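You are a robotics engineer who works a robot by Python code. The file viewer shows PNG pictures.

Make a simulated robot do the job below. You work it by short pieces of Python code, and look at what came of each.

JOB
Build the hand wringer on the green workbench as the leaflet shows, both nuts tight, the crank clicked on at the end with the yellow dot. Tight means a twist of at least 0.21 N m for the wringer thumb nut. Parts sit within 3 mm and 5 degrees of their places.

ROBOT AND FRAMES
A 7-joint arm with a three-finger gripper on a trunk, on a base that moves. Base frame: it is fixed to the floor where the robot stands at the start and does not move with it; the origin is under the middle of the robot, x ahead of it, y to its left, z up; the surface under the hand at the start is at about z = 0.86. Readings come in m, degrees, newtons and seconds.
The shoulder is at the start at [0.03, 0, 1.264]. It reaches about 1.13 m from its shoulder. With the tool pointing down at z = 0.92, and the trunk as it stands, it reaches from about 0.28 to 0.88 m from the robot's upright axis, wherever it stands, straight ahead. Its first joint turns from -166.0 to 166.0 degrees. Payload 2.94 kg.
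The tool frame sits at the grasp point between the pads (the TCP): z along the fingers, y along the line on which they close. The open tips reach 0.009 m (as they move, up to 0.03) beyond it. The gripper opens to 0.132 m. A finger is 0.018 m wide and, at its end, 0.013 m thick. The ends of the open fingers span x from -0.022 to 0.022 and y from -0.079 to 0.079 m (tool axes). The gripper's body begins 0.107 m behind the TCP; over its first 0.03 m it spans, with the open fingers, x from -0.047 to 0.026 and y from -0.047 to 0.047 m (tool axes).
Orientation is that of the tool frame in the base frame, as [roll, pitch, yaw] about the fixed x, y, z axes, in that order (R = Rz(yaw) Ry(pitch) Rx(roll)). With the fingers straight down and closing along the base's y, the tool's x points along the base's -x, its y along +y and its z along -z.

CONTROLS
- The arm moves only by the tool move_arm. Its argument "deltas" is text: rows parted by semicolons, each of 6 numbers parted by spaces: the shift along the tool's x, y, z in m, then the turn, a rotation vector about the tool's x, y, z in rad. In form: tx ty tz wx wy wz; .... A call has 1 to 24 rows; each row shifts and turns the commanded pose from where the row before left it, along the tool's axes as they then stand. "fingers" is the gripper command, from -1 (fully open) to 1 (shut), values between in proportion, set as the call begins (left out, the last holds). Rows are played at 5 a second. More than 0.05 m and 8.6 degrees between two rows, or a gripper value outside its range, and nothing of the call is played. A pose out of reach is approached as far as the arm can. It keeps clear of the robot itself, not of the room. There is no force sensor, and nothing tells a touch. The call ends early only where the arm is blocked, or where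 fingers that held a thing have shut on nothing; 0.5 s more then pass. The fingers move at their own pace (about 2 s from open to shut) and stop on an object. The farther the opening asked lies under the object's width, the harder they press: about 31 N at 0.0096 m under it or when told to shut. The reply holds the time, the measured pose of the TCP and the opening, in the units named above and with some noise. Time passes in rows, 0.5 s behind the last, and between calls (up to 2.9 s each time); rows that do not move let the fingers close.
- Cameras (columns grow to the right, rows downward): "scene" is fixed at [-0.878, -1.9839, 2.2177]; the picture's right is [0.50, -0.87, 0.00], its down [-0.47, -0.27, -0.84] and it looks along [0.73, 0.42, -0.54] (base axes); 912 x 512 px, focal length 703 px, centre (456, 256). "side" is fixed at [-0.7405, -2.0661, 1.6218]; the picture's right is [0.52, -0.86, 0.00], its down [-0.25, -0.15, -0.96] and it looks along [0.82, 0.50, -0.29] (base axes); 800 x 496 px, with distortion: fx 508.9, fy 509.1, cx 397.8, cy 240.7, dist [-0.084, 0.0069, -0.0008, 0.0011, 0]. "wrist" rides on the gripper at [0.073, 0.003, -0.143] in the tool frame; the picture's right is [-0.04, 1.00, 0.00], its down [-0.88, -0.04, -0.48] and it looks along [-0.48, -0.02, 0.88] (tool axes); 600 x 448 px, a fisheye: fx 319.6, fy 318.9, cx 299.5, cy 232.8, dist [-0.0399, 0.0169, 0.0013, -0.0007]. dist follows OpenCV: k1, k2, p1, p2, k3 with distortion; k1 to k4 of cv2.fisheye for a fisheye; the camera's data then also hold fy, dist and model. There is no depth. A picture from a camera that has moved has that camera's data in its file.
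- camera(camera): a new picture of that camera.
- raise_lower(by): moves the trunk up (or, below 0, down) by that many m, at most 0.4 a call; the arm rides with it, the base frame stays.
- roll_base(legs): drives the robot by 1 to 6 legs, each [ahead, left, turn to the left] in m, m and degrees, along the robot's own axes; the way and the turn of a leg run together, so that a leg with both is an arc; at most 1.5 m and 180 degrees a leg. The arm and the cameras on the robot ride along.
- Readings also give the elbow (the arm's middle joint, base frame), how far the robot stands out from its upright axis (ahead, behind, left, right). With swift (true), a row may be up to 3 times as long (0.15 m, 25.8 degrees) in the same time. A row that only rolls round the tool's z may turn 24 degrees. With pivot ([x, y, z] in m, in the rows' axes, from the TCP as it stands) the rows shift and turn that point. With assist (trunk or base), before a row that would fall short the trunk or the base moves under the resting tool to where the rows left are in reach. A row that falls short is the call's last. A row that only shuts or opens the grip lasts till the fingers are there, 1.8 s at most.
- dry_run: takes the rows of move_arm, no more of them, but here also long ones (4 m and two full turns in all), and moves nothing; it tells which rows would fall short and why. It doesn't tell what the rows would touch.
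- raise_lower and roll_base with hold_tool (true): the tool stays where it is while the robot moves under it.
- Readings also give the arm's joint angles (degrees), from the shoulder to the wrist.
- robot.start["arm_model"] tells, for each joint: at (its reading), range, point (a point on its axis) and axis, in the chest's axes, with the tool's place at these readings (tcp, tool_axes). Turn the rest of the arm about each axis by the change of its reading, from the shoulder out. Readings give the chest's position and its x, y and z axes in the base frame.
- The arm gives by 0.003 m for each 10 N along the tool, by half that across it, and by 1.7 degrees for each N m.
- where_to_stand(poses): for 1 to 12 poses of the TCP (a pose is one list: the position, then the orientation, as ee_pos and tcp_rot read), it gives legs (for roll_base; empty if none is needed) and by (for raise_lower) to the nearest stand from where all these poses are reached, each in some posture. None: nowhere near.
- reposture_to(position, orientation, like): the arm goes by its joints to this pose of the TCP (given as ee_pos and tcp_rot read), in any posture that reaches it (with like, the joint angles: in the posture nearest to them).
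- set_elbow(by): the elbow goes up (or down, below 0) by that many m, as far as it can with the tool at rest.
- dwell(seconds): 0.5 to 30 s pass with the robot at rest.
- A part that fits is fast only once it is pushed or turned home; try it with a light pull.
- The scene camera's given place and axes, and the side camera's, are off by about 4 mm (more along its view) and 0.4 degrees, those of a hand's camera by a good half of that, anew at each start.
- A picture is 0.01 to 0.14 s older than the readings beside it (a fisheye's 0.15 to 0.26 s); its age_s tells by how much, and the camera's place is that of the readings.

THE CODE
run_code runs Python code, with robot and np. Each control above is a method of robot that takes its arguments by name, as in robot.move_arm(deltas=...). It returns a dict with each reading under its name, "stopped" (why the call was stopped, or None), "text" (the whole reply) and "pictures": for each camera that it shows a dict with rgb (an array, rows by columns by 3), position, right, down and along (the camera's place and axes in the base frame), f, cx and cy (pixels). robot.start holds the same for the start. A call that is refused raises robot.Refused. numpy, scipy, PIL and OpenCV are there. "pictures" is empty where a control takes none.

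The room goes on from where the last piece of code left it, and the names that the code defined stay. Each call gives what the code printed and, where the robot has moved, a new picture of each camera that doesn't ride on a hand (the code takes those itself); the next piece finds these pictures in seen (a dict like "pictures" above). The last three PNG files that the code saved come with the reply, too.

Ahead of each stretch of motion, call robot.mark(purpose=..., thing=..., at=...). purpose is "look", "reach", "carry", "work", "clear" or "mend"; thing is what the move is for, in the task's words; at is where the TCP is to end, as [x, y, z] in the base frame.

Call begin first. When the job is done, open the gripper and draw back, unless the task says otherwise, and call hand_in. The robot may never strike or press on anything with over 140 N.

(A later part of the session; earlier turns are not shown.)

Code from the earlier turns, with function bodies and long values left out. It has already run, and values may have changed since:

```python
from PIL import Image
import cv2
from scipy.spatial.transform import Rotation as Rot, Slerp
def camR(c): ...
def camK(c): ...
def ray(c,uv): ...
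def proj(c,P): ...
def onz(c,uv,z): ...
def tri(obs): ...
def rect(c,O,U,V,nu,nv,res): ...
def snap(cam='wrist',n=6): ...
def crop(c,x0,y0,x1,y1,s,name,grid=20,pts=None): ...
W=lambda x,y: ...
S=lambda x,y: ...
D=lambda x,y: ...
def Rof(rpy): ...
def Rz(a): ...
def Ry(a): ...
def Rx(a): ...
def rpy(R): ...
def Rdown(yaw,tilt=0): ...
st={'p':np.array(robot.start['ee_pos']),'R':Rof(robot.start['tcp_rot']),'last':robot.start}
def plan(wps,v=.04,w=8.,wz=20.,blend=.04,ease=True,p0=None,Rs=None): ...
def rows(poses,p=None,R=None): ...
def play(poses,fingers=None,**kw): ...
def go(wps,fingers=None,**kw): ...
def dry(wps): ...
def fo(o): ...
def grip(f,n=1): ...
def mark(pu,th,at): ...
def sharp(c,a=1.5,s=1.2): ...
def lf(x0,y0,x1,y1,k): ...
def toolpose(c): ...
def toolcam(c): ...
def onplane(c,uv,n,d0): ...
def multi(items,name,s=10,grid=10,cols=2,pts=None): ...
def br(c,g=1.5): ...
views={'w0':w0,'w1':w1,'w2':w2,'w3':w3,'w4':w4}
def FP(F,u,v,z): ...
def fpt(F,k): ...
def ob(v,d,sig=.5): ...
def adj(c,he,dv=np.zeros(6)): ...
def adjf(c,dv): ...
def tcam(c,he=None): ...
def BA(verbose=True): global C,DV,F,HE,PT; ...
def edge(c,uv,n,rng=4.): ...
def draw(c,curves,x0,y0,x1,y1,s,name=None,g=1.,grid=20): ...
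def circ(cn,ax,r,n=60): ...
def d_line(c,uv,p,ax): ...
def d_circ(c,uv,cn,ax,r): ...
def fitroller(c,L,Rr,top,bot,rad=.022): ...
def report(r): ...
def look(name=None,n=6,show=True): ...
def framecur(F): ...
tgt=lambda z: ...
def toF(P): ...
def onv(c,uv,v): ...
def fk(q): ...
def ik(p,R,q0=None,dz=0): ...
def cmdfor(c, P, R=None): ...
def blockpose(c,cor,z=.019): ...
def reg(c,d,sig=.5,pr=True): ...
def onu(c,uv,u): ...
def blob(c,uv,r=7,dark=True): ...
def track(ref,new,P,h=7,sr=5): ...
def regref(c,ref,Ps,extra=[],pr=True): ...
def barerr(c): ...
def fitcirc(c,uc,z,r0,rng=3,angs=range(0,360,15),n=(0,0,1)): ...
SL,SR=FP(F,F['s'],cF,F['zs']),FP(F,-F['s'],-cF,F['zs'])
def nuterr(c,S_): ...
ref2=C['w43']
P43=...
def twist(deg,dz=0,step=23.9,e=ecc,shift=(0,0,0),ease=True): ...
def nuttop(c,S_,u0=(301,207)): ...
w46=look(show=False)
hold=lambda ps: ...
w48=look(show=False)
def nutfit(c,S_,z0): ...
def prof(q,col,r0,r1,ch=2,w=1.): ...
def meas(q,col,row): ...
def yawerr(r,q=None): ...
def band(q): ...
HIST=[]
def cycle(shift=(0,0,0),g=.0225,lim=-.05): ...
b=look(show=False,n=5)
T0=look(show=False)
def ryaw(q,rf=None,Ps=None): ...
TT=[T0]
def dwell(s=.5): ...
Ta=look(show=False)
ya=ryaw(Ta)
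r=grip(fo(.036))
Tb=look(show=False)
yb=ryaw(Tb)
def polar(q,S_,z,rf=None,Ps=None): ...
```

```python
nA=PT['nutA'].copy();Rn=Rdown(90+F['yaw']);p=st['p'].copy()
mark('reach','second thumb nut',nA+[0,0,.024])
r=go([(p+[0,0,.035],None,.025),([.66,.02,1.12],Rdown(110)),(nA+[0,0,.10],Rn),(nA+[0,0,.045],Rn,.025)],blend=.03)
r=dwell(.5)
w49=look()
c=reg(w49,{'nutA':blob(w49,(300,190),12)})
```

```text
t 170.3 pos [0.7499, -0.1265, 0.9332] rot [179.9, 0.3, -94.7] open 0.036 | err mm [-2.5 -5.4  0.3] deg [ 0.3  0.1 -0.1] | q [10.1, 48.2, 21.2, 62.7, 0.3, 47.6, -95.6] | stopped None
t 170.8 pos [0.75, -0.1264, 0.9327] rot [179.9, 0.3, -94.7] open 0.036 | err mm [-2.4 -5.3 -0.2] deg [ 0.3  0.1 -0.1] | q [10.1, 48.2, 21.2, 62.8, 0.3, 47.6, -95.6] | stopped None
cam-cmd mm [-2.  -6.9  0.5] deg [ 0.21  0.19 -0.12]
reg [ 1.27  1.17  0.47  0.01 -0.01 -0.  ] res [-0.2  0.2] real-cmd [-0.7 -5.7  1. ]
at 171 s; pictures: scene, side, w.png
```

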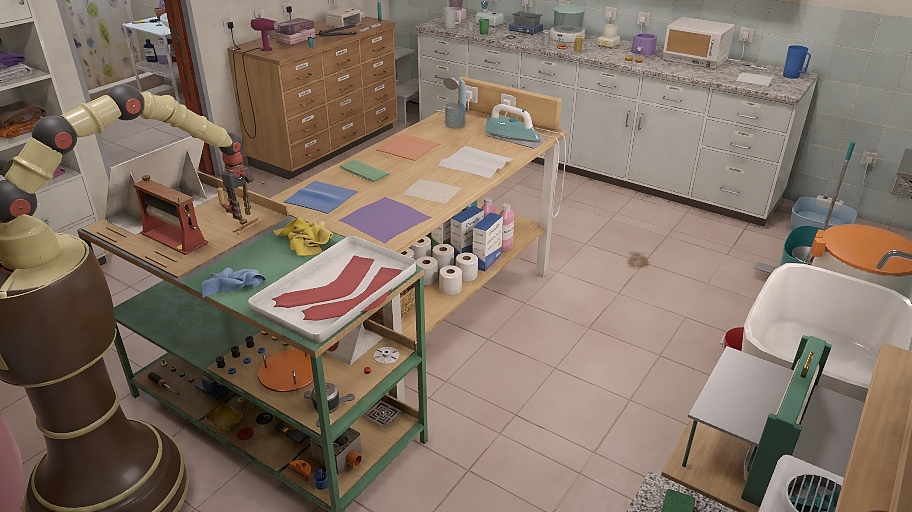

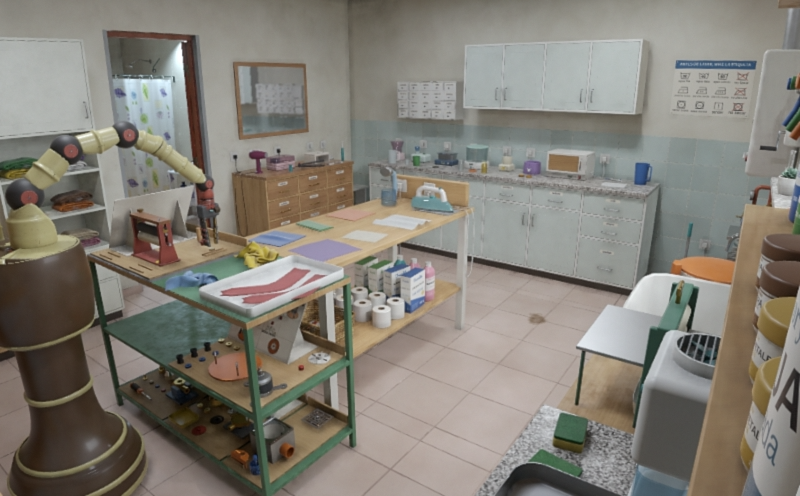

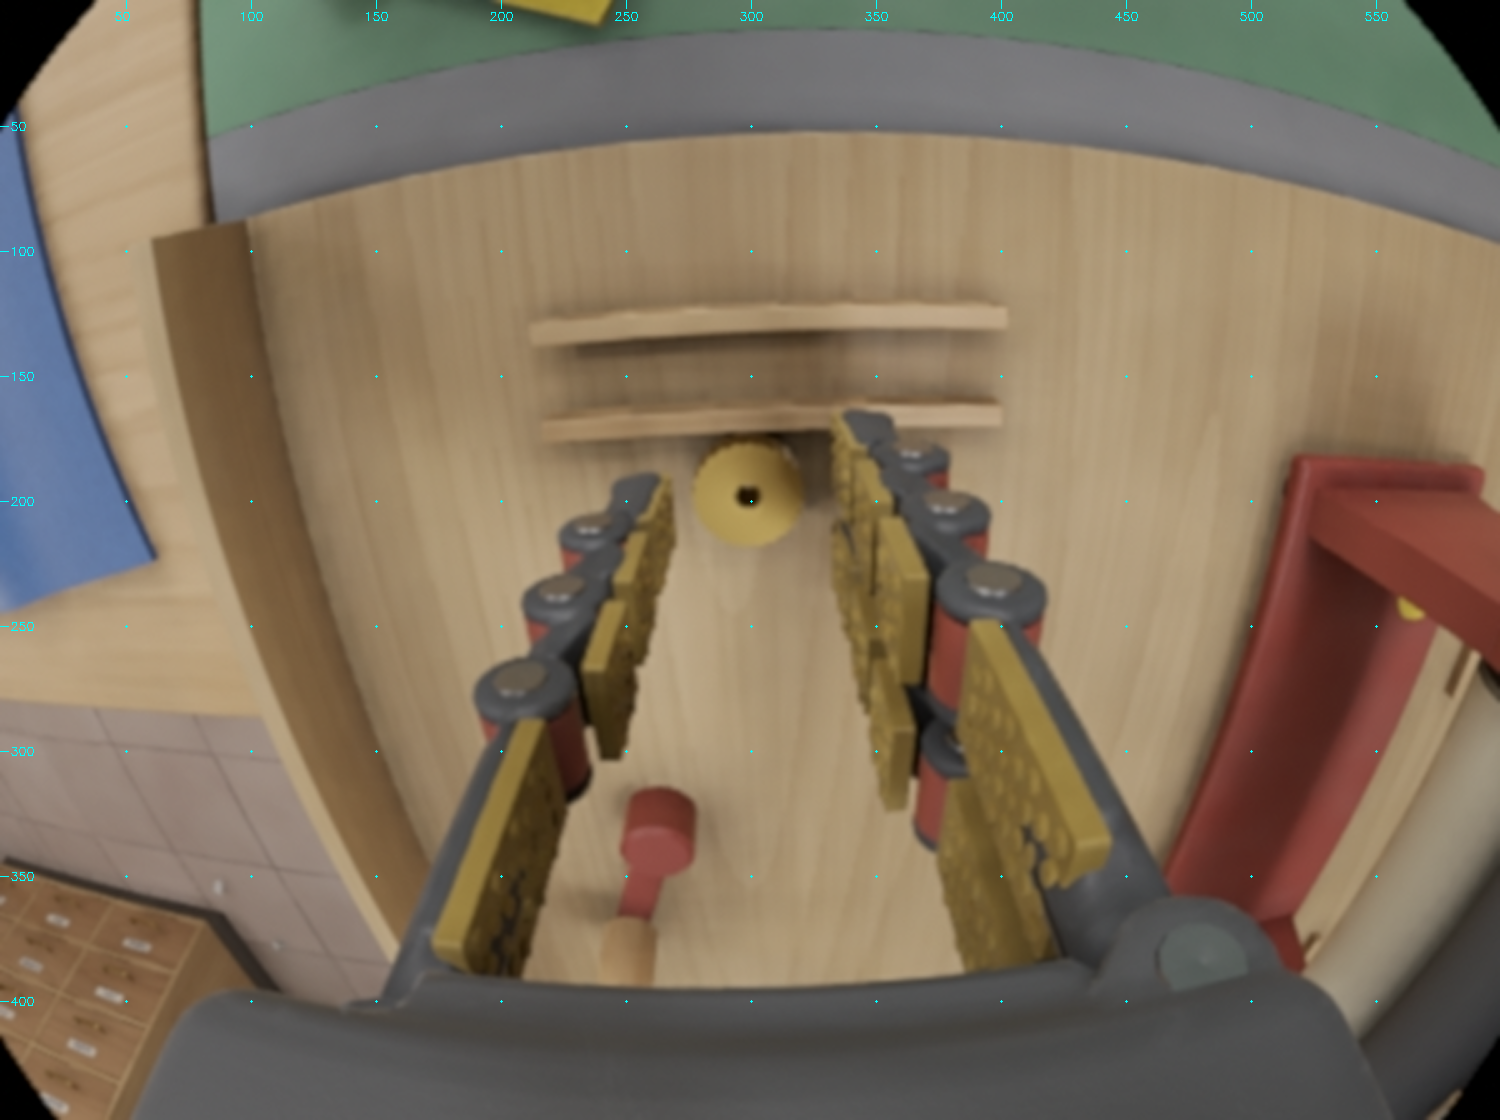

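```python
c=reg(w49,{'nutA':blob(w49,W(748,496),8),'re1':W(541,430),'re2':W(529,335),'hub':W(657,851),'bw,-bl,zb':W(1303,459)})
q=(PT['nutA']-c['tp'])@c['tR'];print(q)
pg=st['p']+st['R']@(q-[0,.0003,.0238])
r=go([(pg+[0,0,.009],None,.008),(pg,None,.006)],blend=.003)
r=grip(fo(.016))
w50=look(show=False)
c=reg(w50,{'nutA':blob(w50,(301,204),8.5)});print(blob(w50,(301,204),8.5),c['tp'])
crop(br(sharp(w50),1.1),230,130,370,270,8,'b.png',10)
```

```text
reg [ 0.22  1.51  0.4  -0.02  0.1  -0.07] res [-1.1 -0.6  0.1  0.6  0.2  0.   0.1 -0.7  0.8  1.3] real-cmd [-1.8 -5.4  0.9]
[-0.0054 -0.0016  0.0459]
t 172.9 pos [0.7553, -0.1187, 0.91] rot [179.8, 0.3, -94.7] open 0.036 | err mm [ 0.6 -2.9 -0.8] deg [ 0.3  0.2 -0.1] | q [9.4, 50.4, 21.4, 61.4, 0.3, 46.6, -94.9] | stopped None
t 174.0 pos [0.7548, -0.1176, 0.9106] rot [179.8, 0.2, -94.7] open 0.0269 | err mm [ 0.1 -1.8 -0.2] deg [ 0.2  0.2 -0.1] | q [9.4, 50.4, 21.4, 61.5, 0.3, 46.6, -94.9] | stopped None
cam-cmd mm [ 0.1 -2.   0.4] deg [0.1  0.14 0.  ]
reg [-0.29 -0.47 -0.2  -0.    0.    0.  ] res [ 0.  -0.1] real-cmd [-0.2 -2.5  0.2]
[303.0301 198.7528] [ 0.7545 -0.1183  0.911 ]
at 174 s; pictures: scene, side, b.png
```

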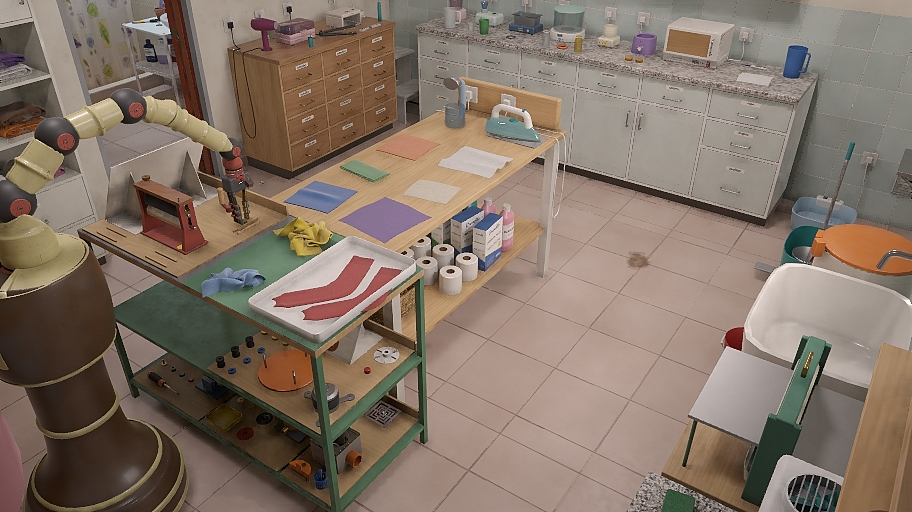

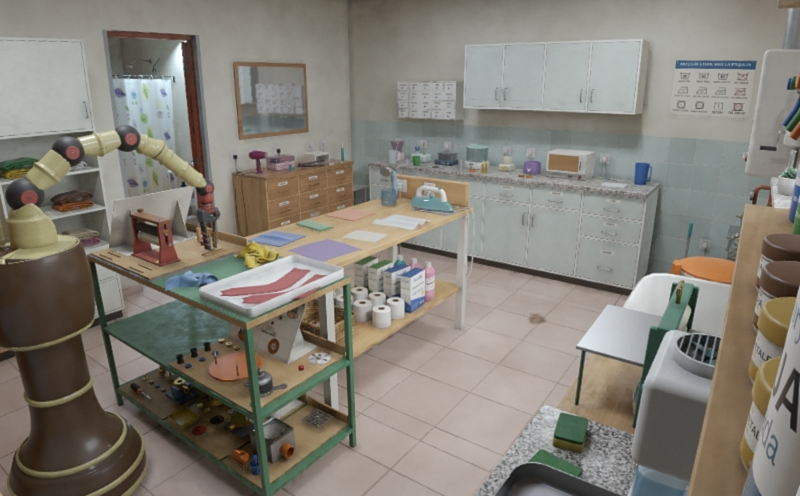

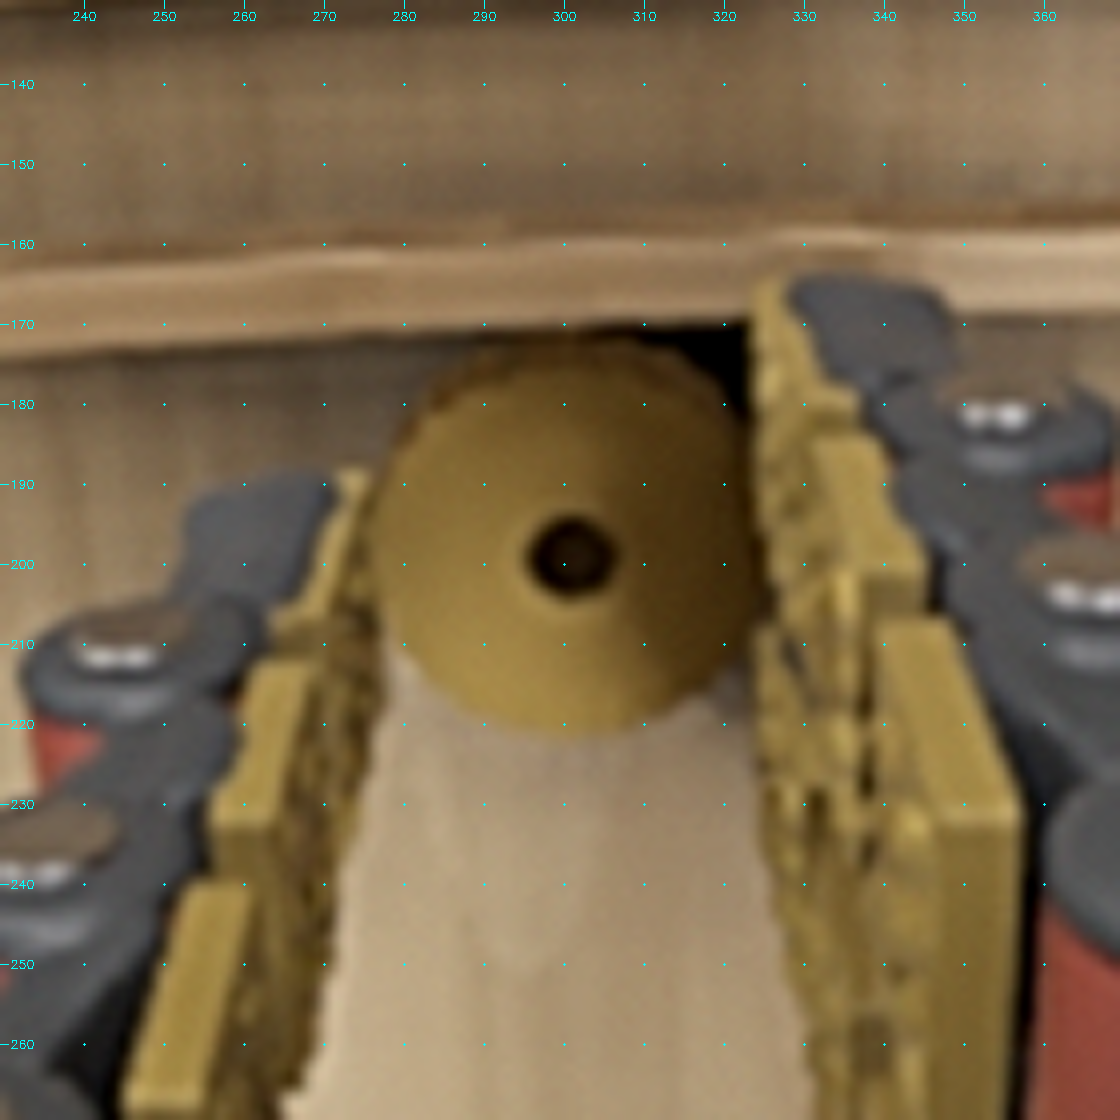

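```python
nq=onplane(tcam(w50),(300.8,199.2),[0,0,1],.0232);print(nq)
Rn=Rdown(156);off=np.array([-.0005,-.002,.001])
ph=SR+[0,0,.0145+.006]-Rn@nq-off
mark('carry','second thumb nut',ph-[0,0,.008])
r=go([(st['p']+[0,0,.10],None,.035),([.62,-.13,1.145],Rn),(ph+Rn[:,0]*.035+[0,0,.004],Rn,.03)],blend=.04)
r=dwell(.5)
w51=look('w51',show=False)
draw(adj(w51,HE),framecur(F),0,0,600,448,2.5,'w.png',1.1,grid=50)
draw(adj(sharp(w51),HE),[],230,150,390,300,9,'a.png',1.2,10);
```

```text
[0.0026 0.0005 0.0232]
t 177.7 pos [0.5434, -0.1064, 1.1308] rot [180.0, 0.4, -24.3] open 0.0269 | err mm [-1.1 -2.5 -2.1] deg [ 0.2  0.4 -0.3] | q [11.8, 7.0, 26.7, 98.4, 0.2, 48.0, -167.8] | stopped None
t 178.2 pos [0.5434, -0.1054, 1.1327] rot [180.0, 0.3, -24.2] open 0.0269 | err mm [-1.1 -1.5 -0.2] deg [ 0.1  0.3 -0.2] | q [11.8, 6.9, 26.7, 98.4, 0.2, 48.0, -167.8] | stopped None
cam-cmd mm [-1.8 -2.1 -1.4] deg [ 0.26  0.22 -0.19]
at 178 s; pictures: scene, side, w.png, a.png
```

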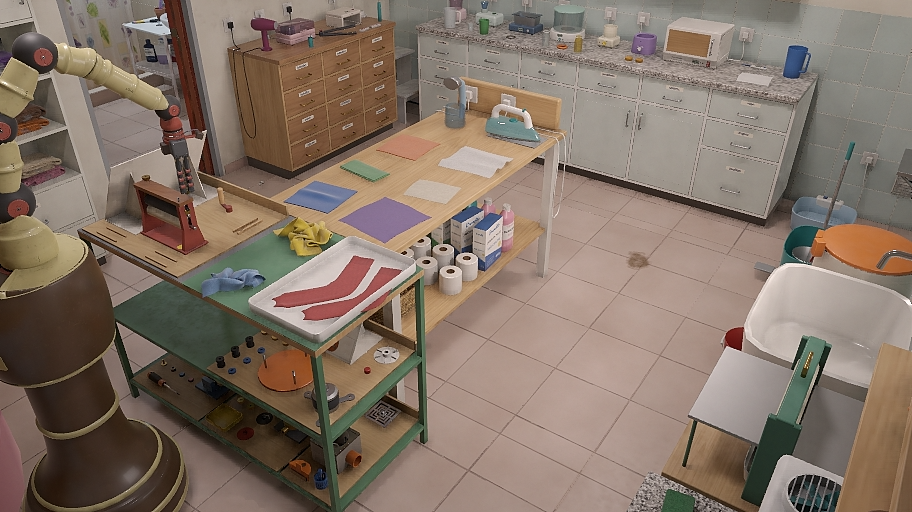

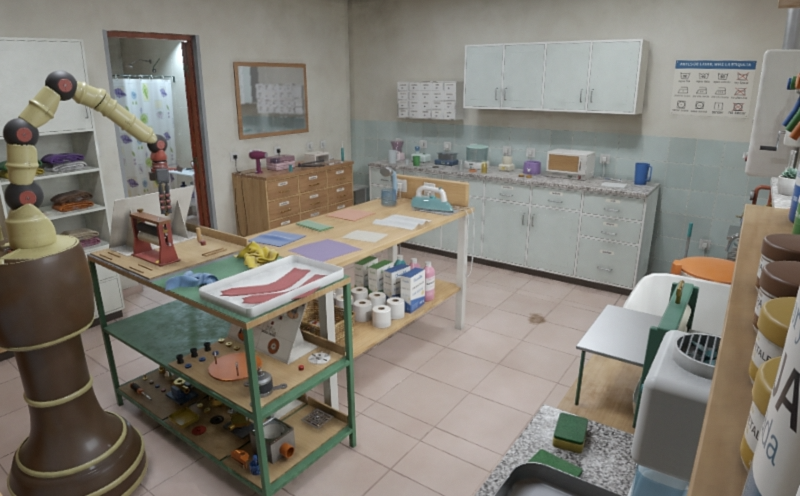

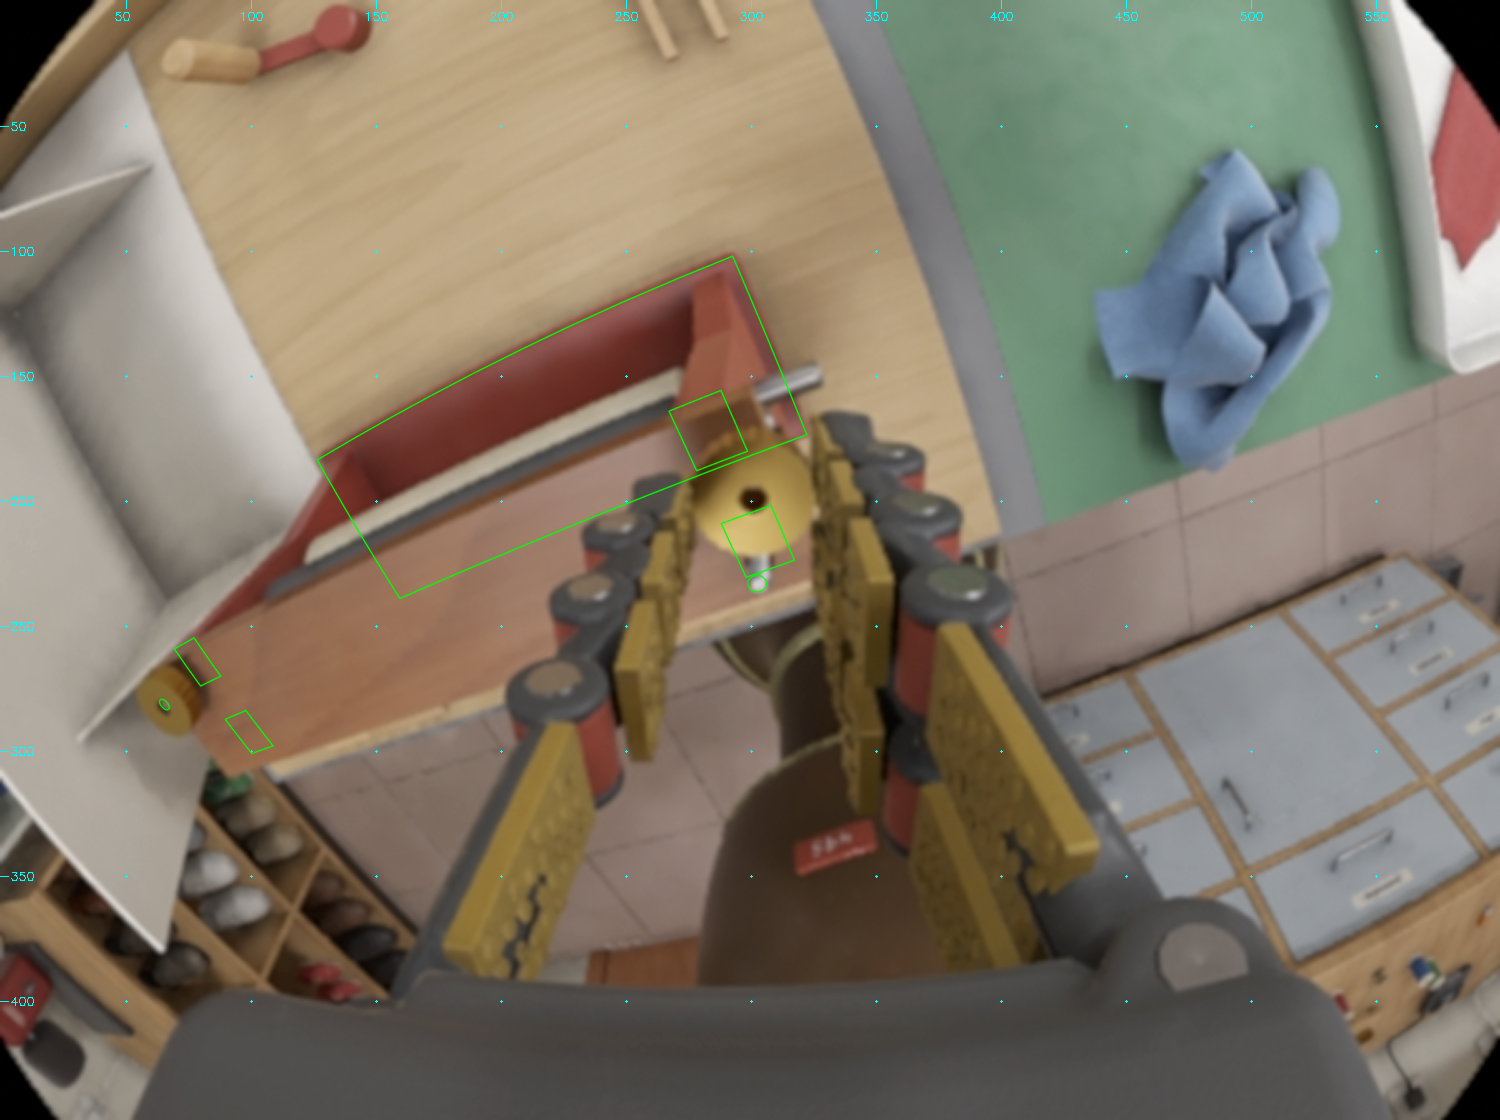

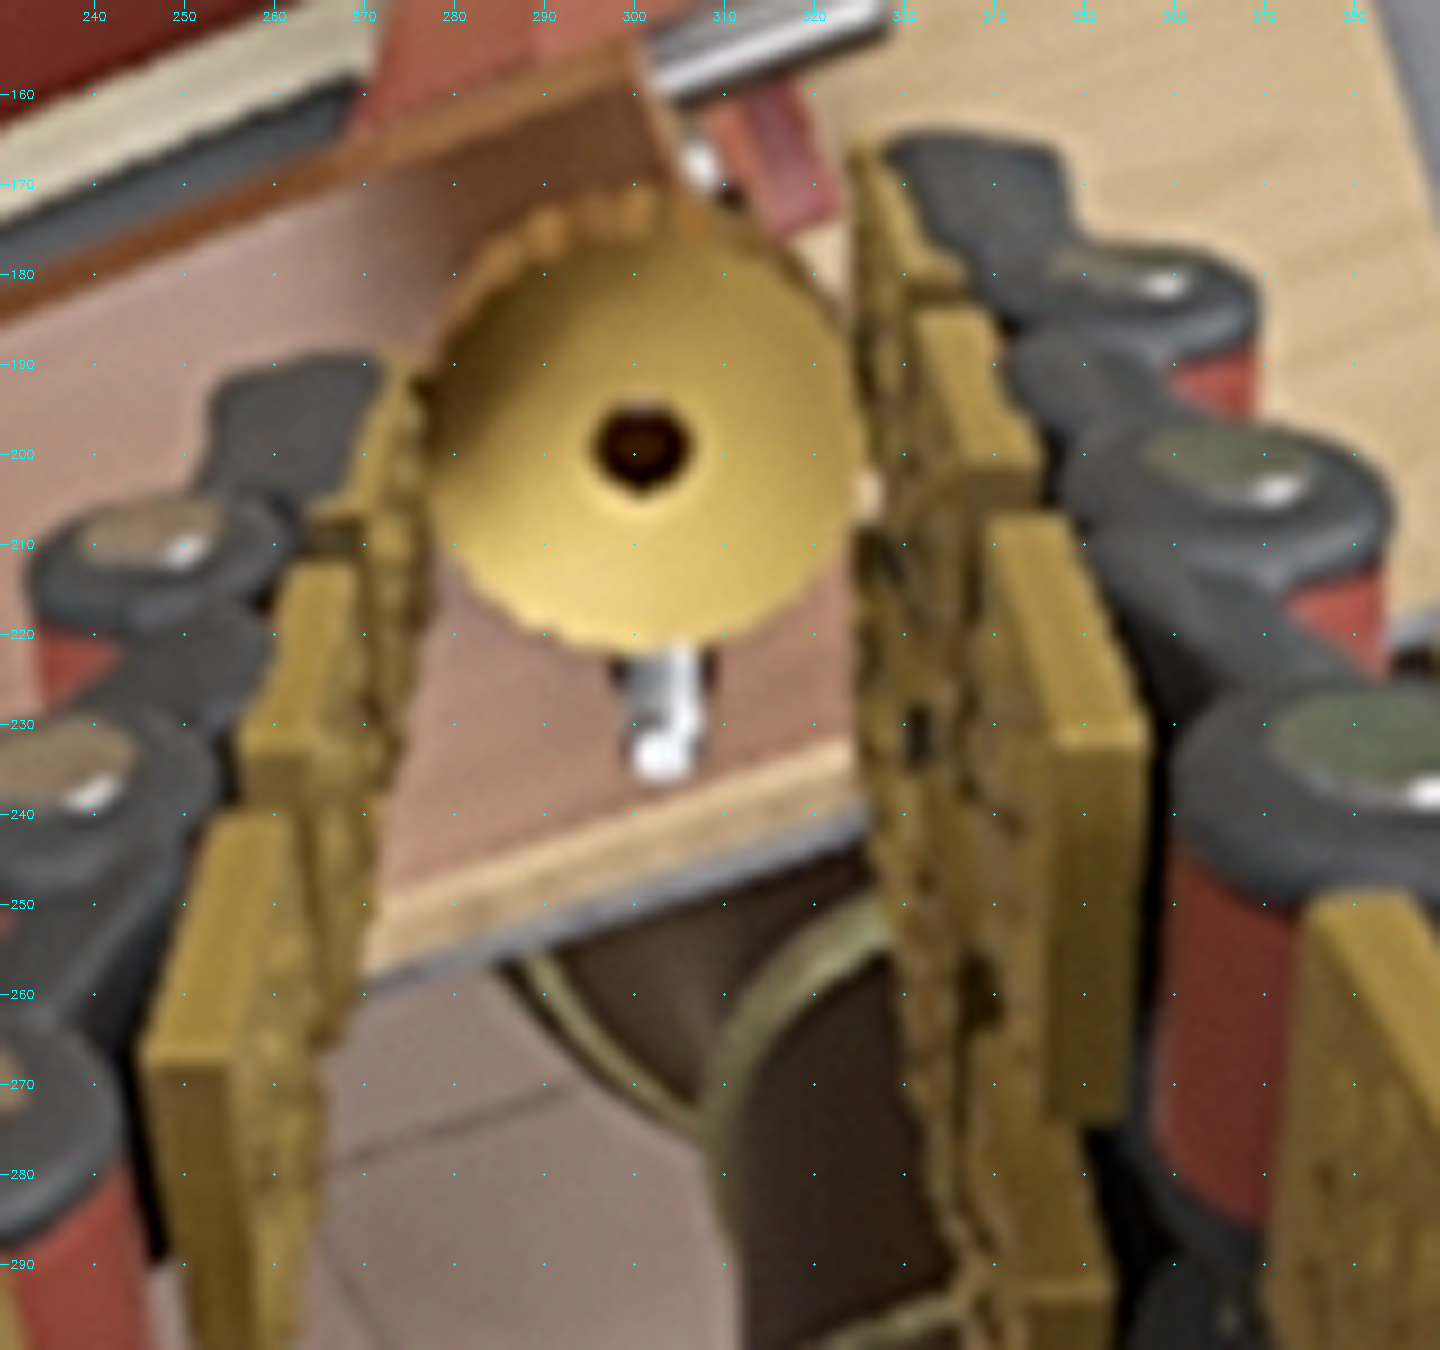

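```python
import inspect
c=views['w51']
q=reg(c,{'-s,-c,zs':(303,233.5),'hub':W(338,29),'handle':W(180,59),'bw,-bl,zb':W(733,257),'bw,bl,zb':W(318,460)})
print(proj(q,SR),PT.keys())
draw(q,framecur(F),0,0,600,448,2.5,'w.png',1,50)
```

```text
reg [ 0.88  0.08  1.03  0.03 -0.11  0.07] res [ 0.1 -0.2 -1.  -0.7 -0.6  0.3  0.4  0.3  0.4 -0.1] real-cmd [-0.9 -2.  -0.4]
[303.0513 233.3067] dict_keys(['b1a', 'b1b', 'b1c', 'b1d', 'bL1', 'bL2', 'barc', 'bc', 'cl', 'cs', 'dot', 'greyL', 'greyR', 'handle', 'hole', 'hole2', 'hub', 'lb', 'lt', 'nutA', 'nutB', 'nutC', 're1', 're2', 'sp3'])
at 178 s; pictures: w.png
```

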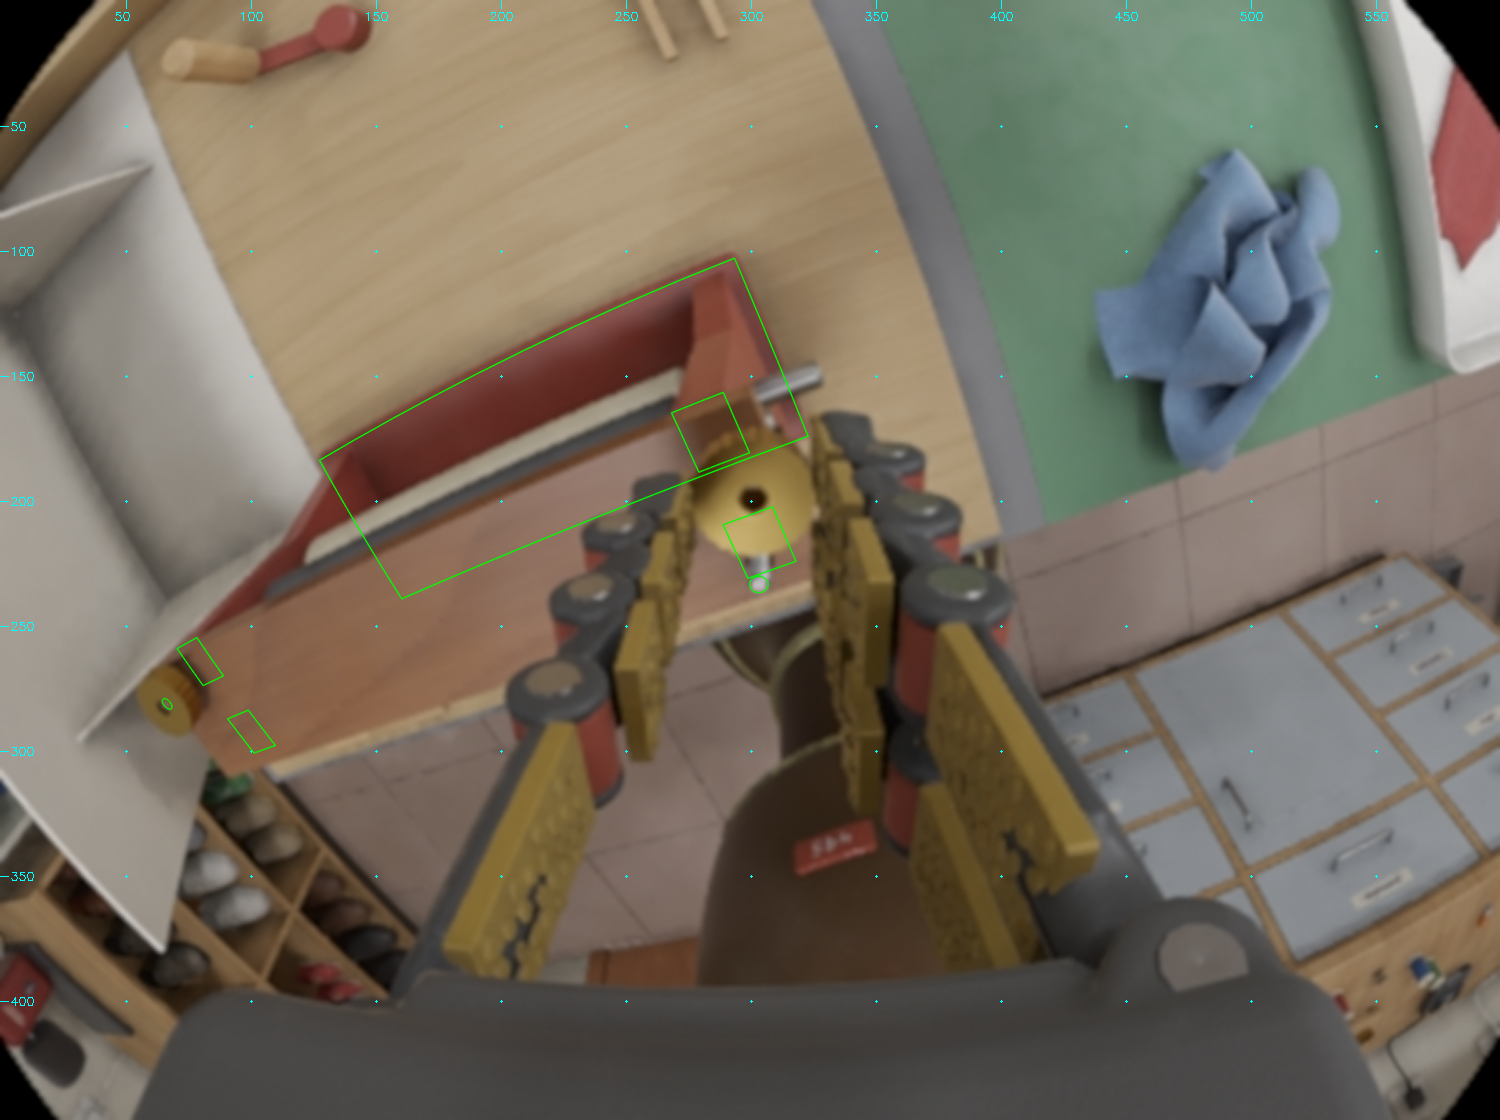

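```python
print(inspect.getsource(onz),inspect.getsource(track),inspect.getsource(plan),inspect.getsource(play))
ref3=q
P51=[onz(q,W(338,29),.8915),onz(q,W(180,59),.944),onz(q,W(670,55),.882),onz(q,W(720,35),.882),onz(q,W(733,257),.885),onz(q,W(318,460),.885),onz(q,W(150,168),.876),onz(q,W(820,373),.970),onz(q,W(1230,280),.88),onz(q,W(164,704),1.0875),onz(q,(300,158),1.0725),onz(q,W(1180,548),0.)]
print(np.round(P51,4))
Rn=Rdown(156)
pt=SR+[0,0,.0145+.005]-q['tR']@nq
pc,_=cmdfor(q,pt);print(pc,st['p'])
mark('carry','second thumb nut',pc)
r=go([(pc,Rn)],v=.06);dwell(.5)
c=look('w52');q=regref(c,ref3,P51);e=nuterr(q,SR)
```

```text
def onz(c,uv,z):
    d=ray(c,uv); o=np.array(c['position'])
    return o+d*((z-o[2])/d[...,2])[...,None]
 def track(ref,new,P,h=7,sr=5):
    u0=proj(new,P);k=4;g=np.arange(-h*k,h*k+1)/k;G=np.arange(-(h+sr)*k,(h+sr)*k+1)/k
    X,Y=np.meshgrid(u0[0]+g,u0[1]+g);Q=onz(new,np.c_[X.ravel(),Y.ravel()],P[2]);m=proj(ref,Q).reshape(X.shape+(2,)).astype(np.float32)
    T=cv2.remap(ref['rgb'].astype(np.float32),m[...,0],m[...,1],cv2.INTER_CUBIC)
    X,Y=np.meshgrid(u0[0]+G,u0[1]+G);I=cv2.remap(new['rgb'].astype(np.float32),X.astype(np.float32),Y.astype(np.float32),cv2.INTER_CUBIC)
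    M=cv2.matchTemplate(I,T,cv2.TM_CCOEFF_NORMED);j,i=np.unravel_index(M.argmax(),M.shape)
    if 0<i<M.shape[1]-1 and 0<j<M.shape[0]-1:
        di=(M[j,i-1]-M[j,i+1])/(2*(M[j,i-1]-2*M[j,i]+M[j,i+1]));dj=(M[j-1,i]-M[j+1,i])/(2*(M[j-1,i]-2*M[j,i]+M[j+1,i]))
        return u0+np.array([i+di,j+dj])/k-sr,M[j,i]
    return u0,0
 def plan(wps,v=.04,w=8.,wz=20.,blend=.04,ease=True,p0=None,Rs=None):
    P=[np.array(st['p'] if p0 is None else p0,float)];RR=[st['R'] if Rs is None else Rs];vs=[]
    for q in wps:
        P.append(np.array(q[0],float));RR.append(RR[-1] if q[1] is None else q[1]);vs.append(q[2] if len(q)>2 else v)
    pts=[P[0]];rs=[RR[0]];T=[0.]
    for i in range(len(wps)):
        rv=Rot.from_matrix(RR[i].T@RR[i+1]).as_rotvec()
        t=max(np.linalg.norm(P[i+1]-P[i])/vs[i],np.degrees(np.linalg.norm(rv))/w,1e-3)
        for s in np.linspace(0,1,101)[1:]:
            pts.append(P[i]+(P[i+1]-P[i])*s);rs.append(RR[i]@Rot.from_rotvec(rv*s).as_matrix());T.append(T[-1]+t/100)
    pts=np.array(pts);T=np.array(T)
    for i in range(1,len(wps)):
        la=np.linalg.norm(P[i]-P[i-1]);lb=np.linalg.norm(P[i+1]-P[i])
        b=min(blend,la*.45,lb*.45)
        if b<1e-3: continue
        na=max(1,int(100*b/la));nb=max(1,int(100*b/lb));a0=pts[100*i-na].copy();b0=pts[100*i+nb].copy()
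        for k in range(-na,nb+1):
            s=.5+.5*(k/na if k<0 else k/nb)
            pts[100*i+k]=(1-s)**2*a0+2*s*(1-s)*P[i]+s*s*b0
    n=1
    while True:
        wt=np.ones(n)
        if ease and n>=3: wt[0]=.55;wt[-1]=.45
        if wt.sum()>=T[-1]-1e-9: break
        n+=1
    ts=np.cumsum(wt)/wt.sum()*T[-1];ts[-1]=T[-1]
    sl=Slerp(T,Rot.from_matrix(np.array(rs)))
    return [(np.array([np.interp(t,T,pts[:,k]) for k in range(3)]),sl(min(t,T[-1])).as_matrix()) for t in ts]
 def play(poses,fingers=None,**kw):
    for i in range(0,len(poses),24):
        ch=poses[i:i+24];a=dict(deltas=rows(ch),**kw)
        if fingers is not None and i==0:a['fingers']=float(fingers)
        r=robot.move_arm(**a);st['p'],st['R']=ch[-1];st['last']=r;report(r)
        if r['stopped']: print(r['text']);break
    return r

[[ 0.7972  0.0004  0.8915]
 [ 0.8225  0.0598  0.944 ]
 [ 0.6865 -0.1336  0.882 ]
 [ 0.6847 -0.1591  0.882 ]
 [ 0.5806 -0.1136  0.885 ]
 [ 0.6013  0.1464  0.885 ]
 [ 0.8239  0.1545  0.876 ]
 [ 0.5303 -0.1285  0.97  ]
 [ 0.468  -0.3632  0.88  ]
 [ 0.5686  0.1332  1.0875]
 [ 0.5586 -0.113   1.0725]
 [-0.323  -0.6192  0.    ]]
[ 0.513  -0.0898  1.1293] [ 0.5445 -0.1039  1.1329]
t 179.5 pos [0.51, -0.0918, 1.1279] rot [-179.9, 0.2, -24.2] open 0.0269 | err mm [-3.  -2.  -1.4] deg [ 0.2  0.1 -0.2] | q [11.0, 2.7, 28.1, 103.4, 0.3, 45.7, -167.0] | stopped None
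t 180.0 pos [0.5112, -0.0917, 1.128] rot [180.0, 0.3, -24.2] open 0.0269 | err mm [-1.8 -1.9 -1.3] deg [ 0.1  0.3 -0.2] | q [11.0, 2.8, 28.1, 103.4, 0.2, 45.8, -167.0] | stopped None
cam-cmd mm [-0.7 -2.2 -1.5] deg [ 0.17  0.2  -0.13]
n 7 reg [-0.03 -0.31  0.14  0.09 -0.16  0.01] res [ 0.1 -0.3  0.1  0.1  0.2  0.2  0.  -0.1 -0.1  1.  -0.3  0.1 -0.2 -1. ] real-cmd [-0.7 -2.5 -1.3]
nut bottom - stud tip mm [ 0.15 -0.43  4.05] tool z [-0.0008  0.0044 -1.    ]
at 180 s; pictures: scene, side, w.png
```

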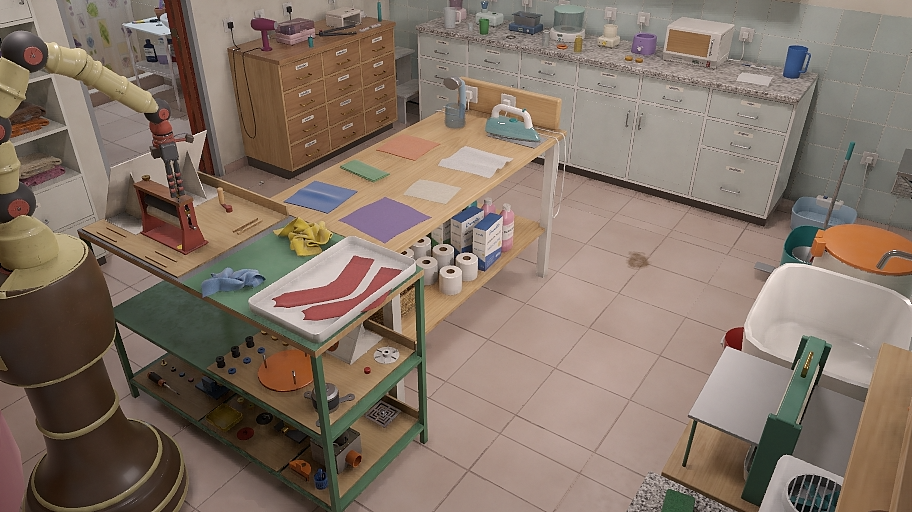

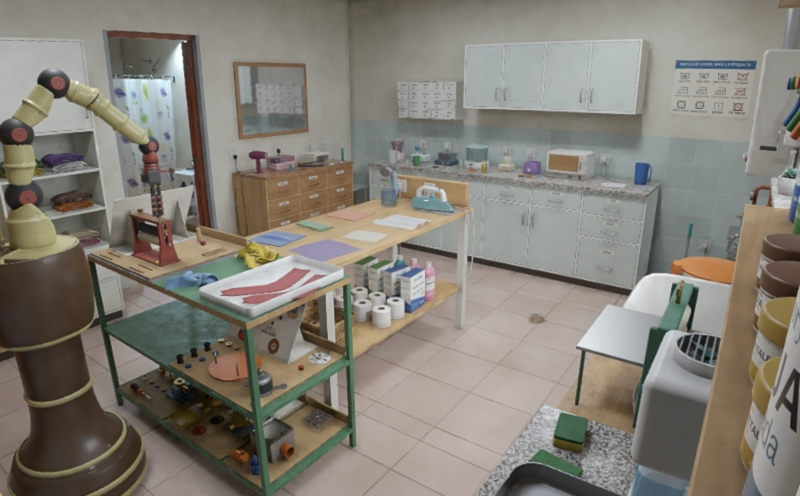

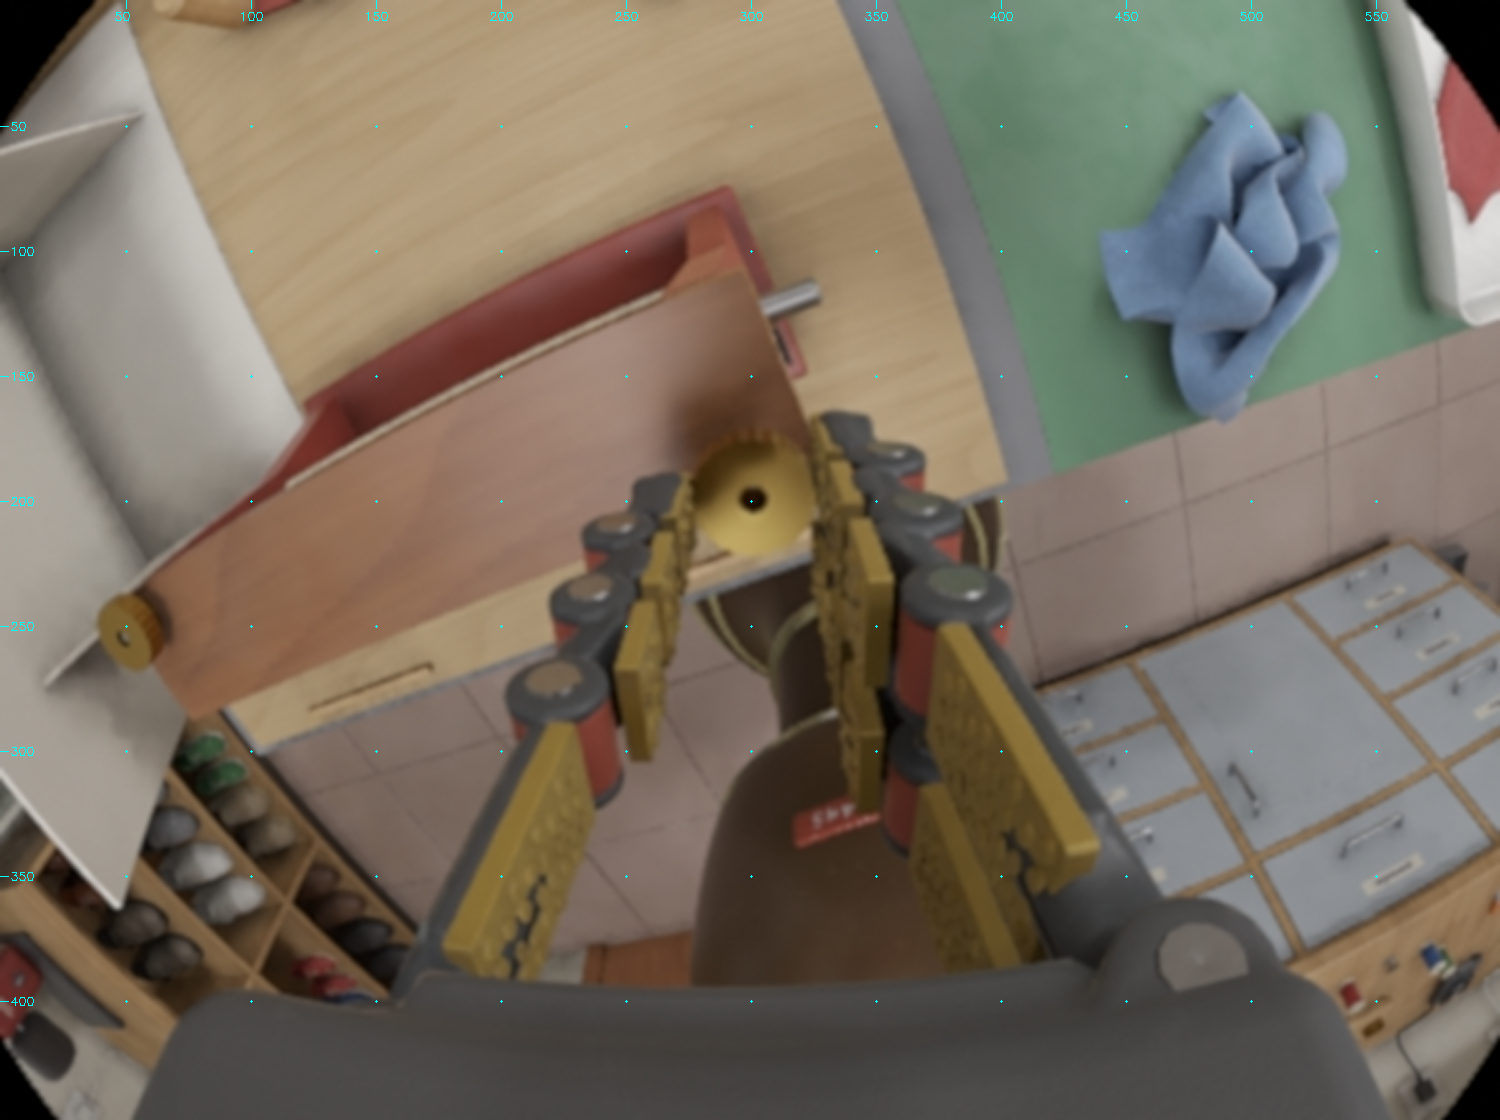

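```python
p=st['p']+[-.0001,.0004,-.008]
mark('carry','second thumb nut',p)
r=go([(p,Rn)],v=.004)
c=look('w53');q=regref(c,ref3,P51);e=nuterr(q,SR)
crop(c,250,150,350,250,8,'z.png',10)
```

```text
t 181.6 pos [0.5109, -0.0916, 1.1207] rot [180.0, 0.3, -24.2] open 0.0269 | err mm [-2.  -2.2 -0.6] deg [ 0.1  0.3 -0.2] | q [11.0, 3.3, 28.6, 103.4, 0.2, 44.9, -167.0] | stopped None
cam-cmd mm [-1.6 -3.2 -0.9] deg [ 0.28  0.22 -0.17]
n 7 reg [ 0.34  0.87  1.11 -0.02 -0.18  0.02] res [ 0.2 -0.6  0.  -0.1  0.1  0.2 -0.2 -0.1 -0.   0.8 -0.1  0.2 -0.  -0.3] real-cmd [-1.3 -2.3  0.2]
nut bottom - stud tip mm [-0.51  0.09 -2.39] tool z [-0.0008  0.0045 -1.    ]
at 182 s; pictures: scene, side, w.png, z.png
```

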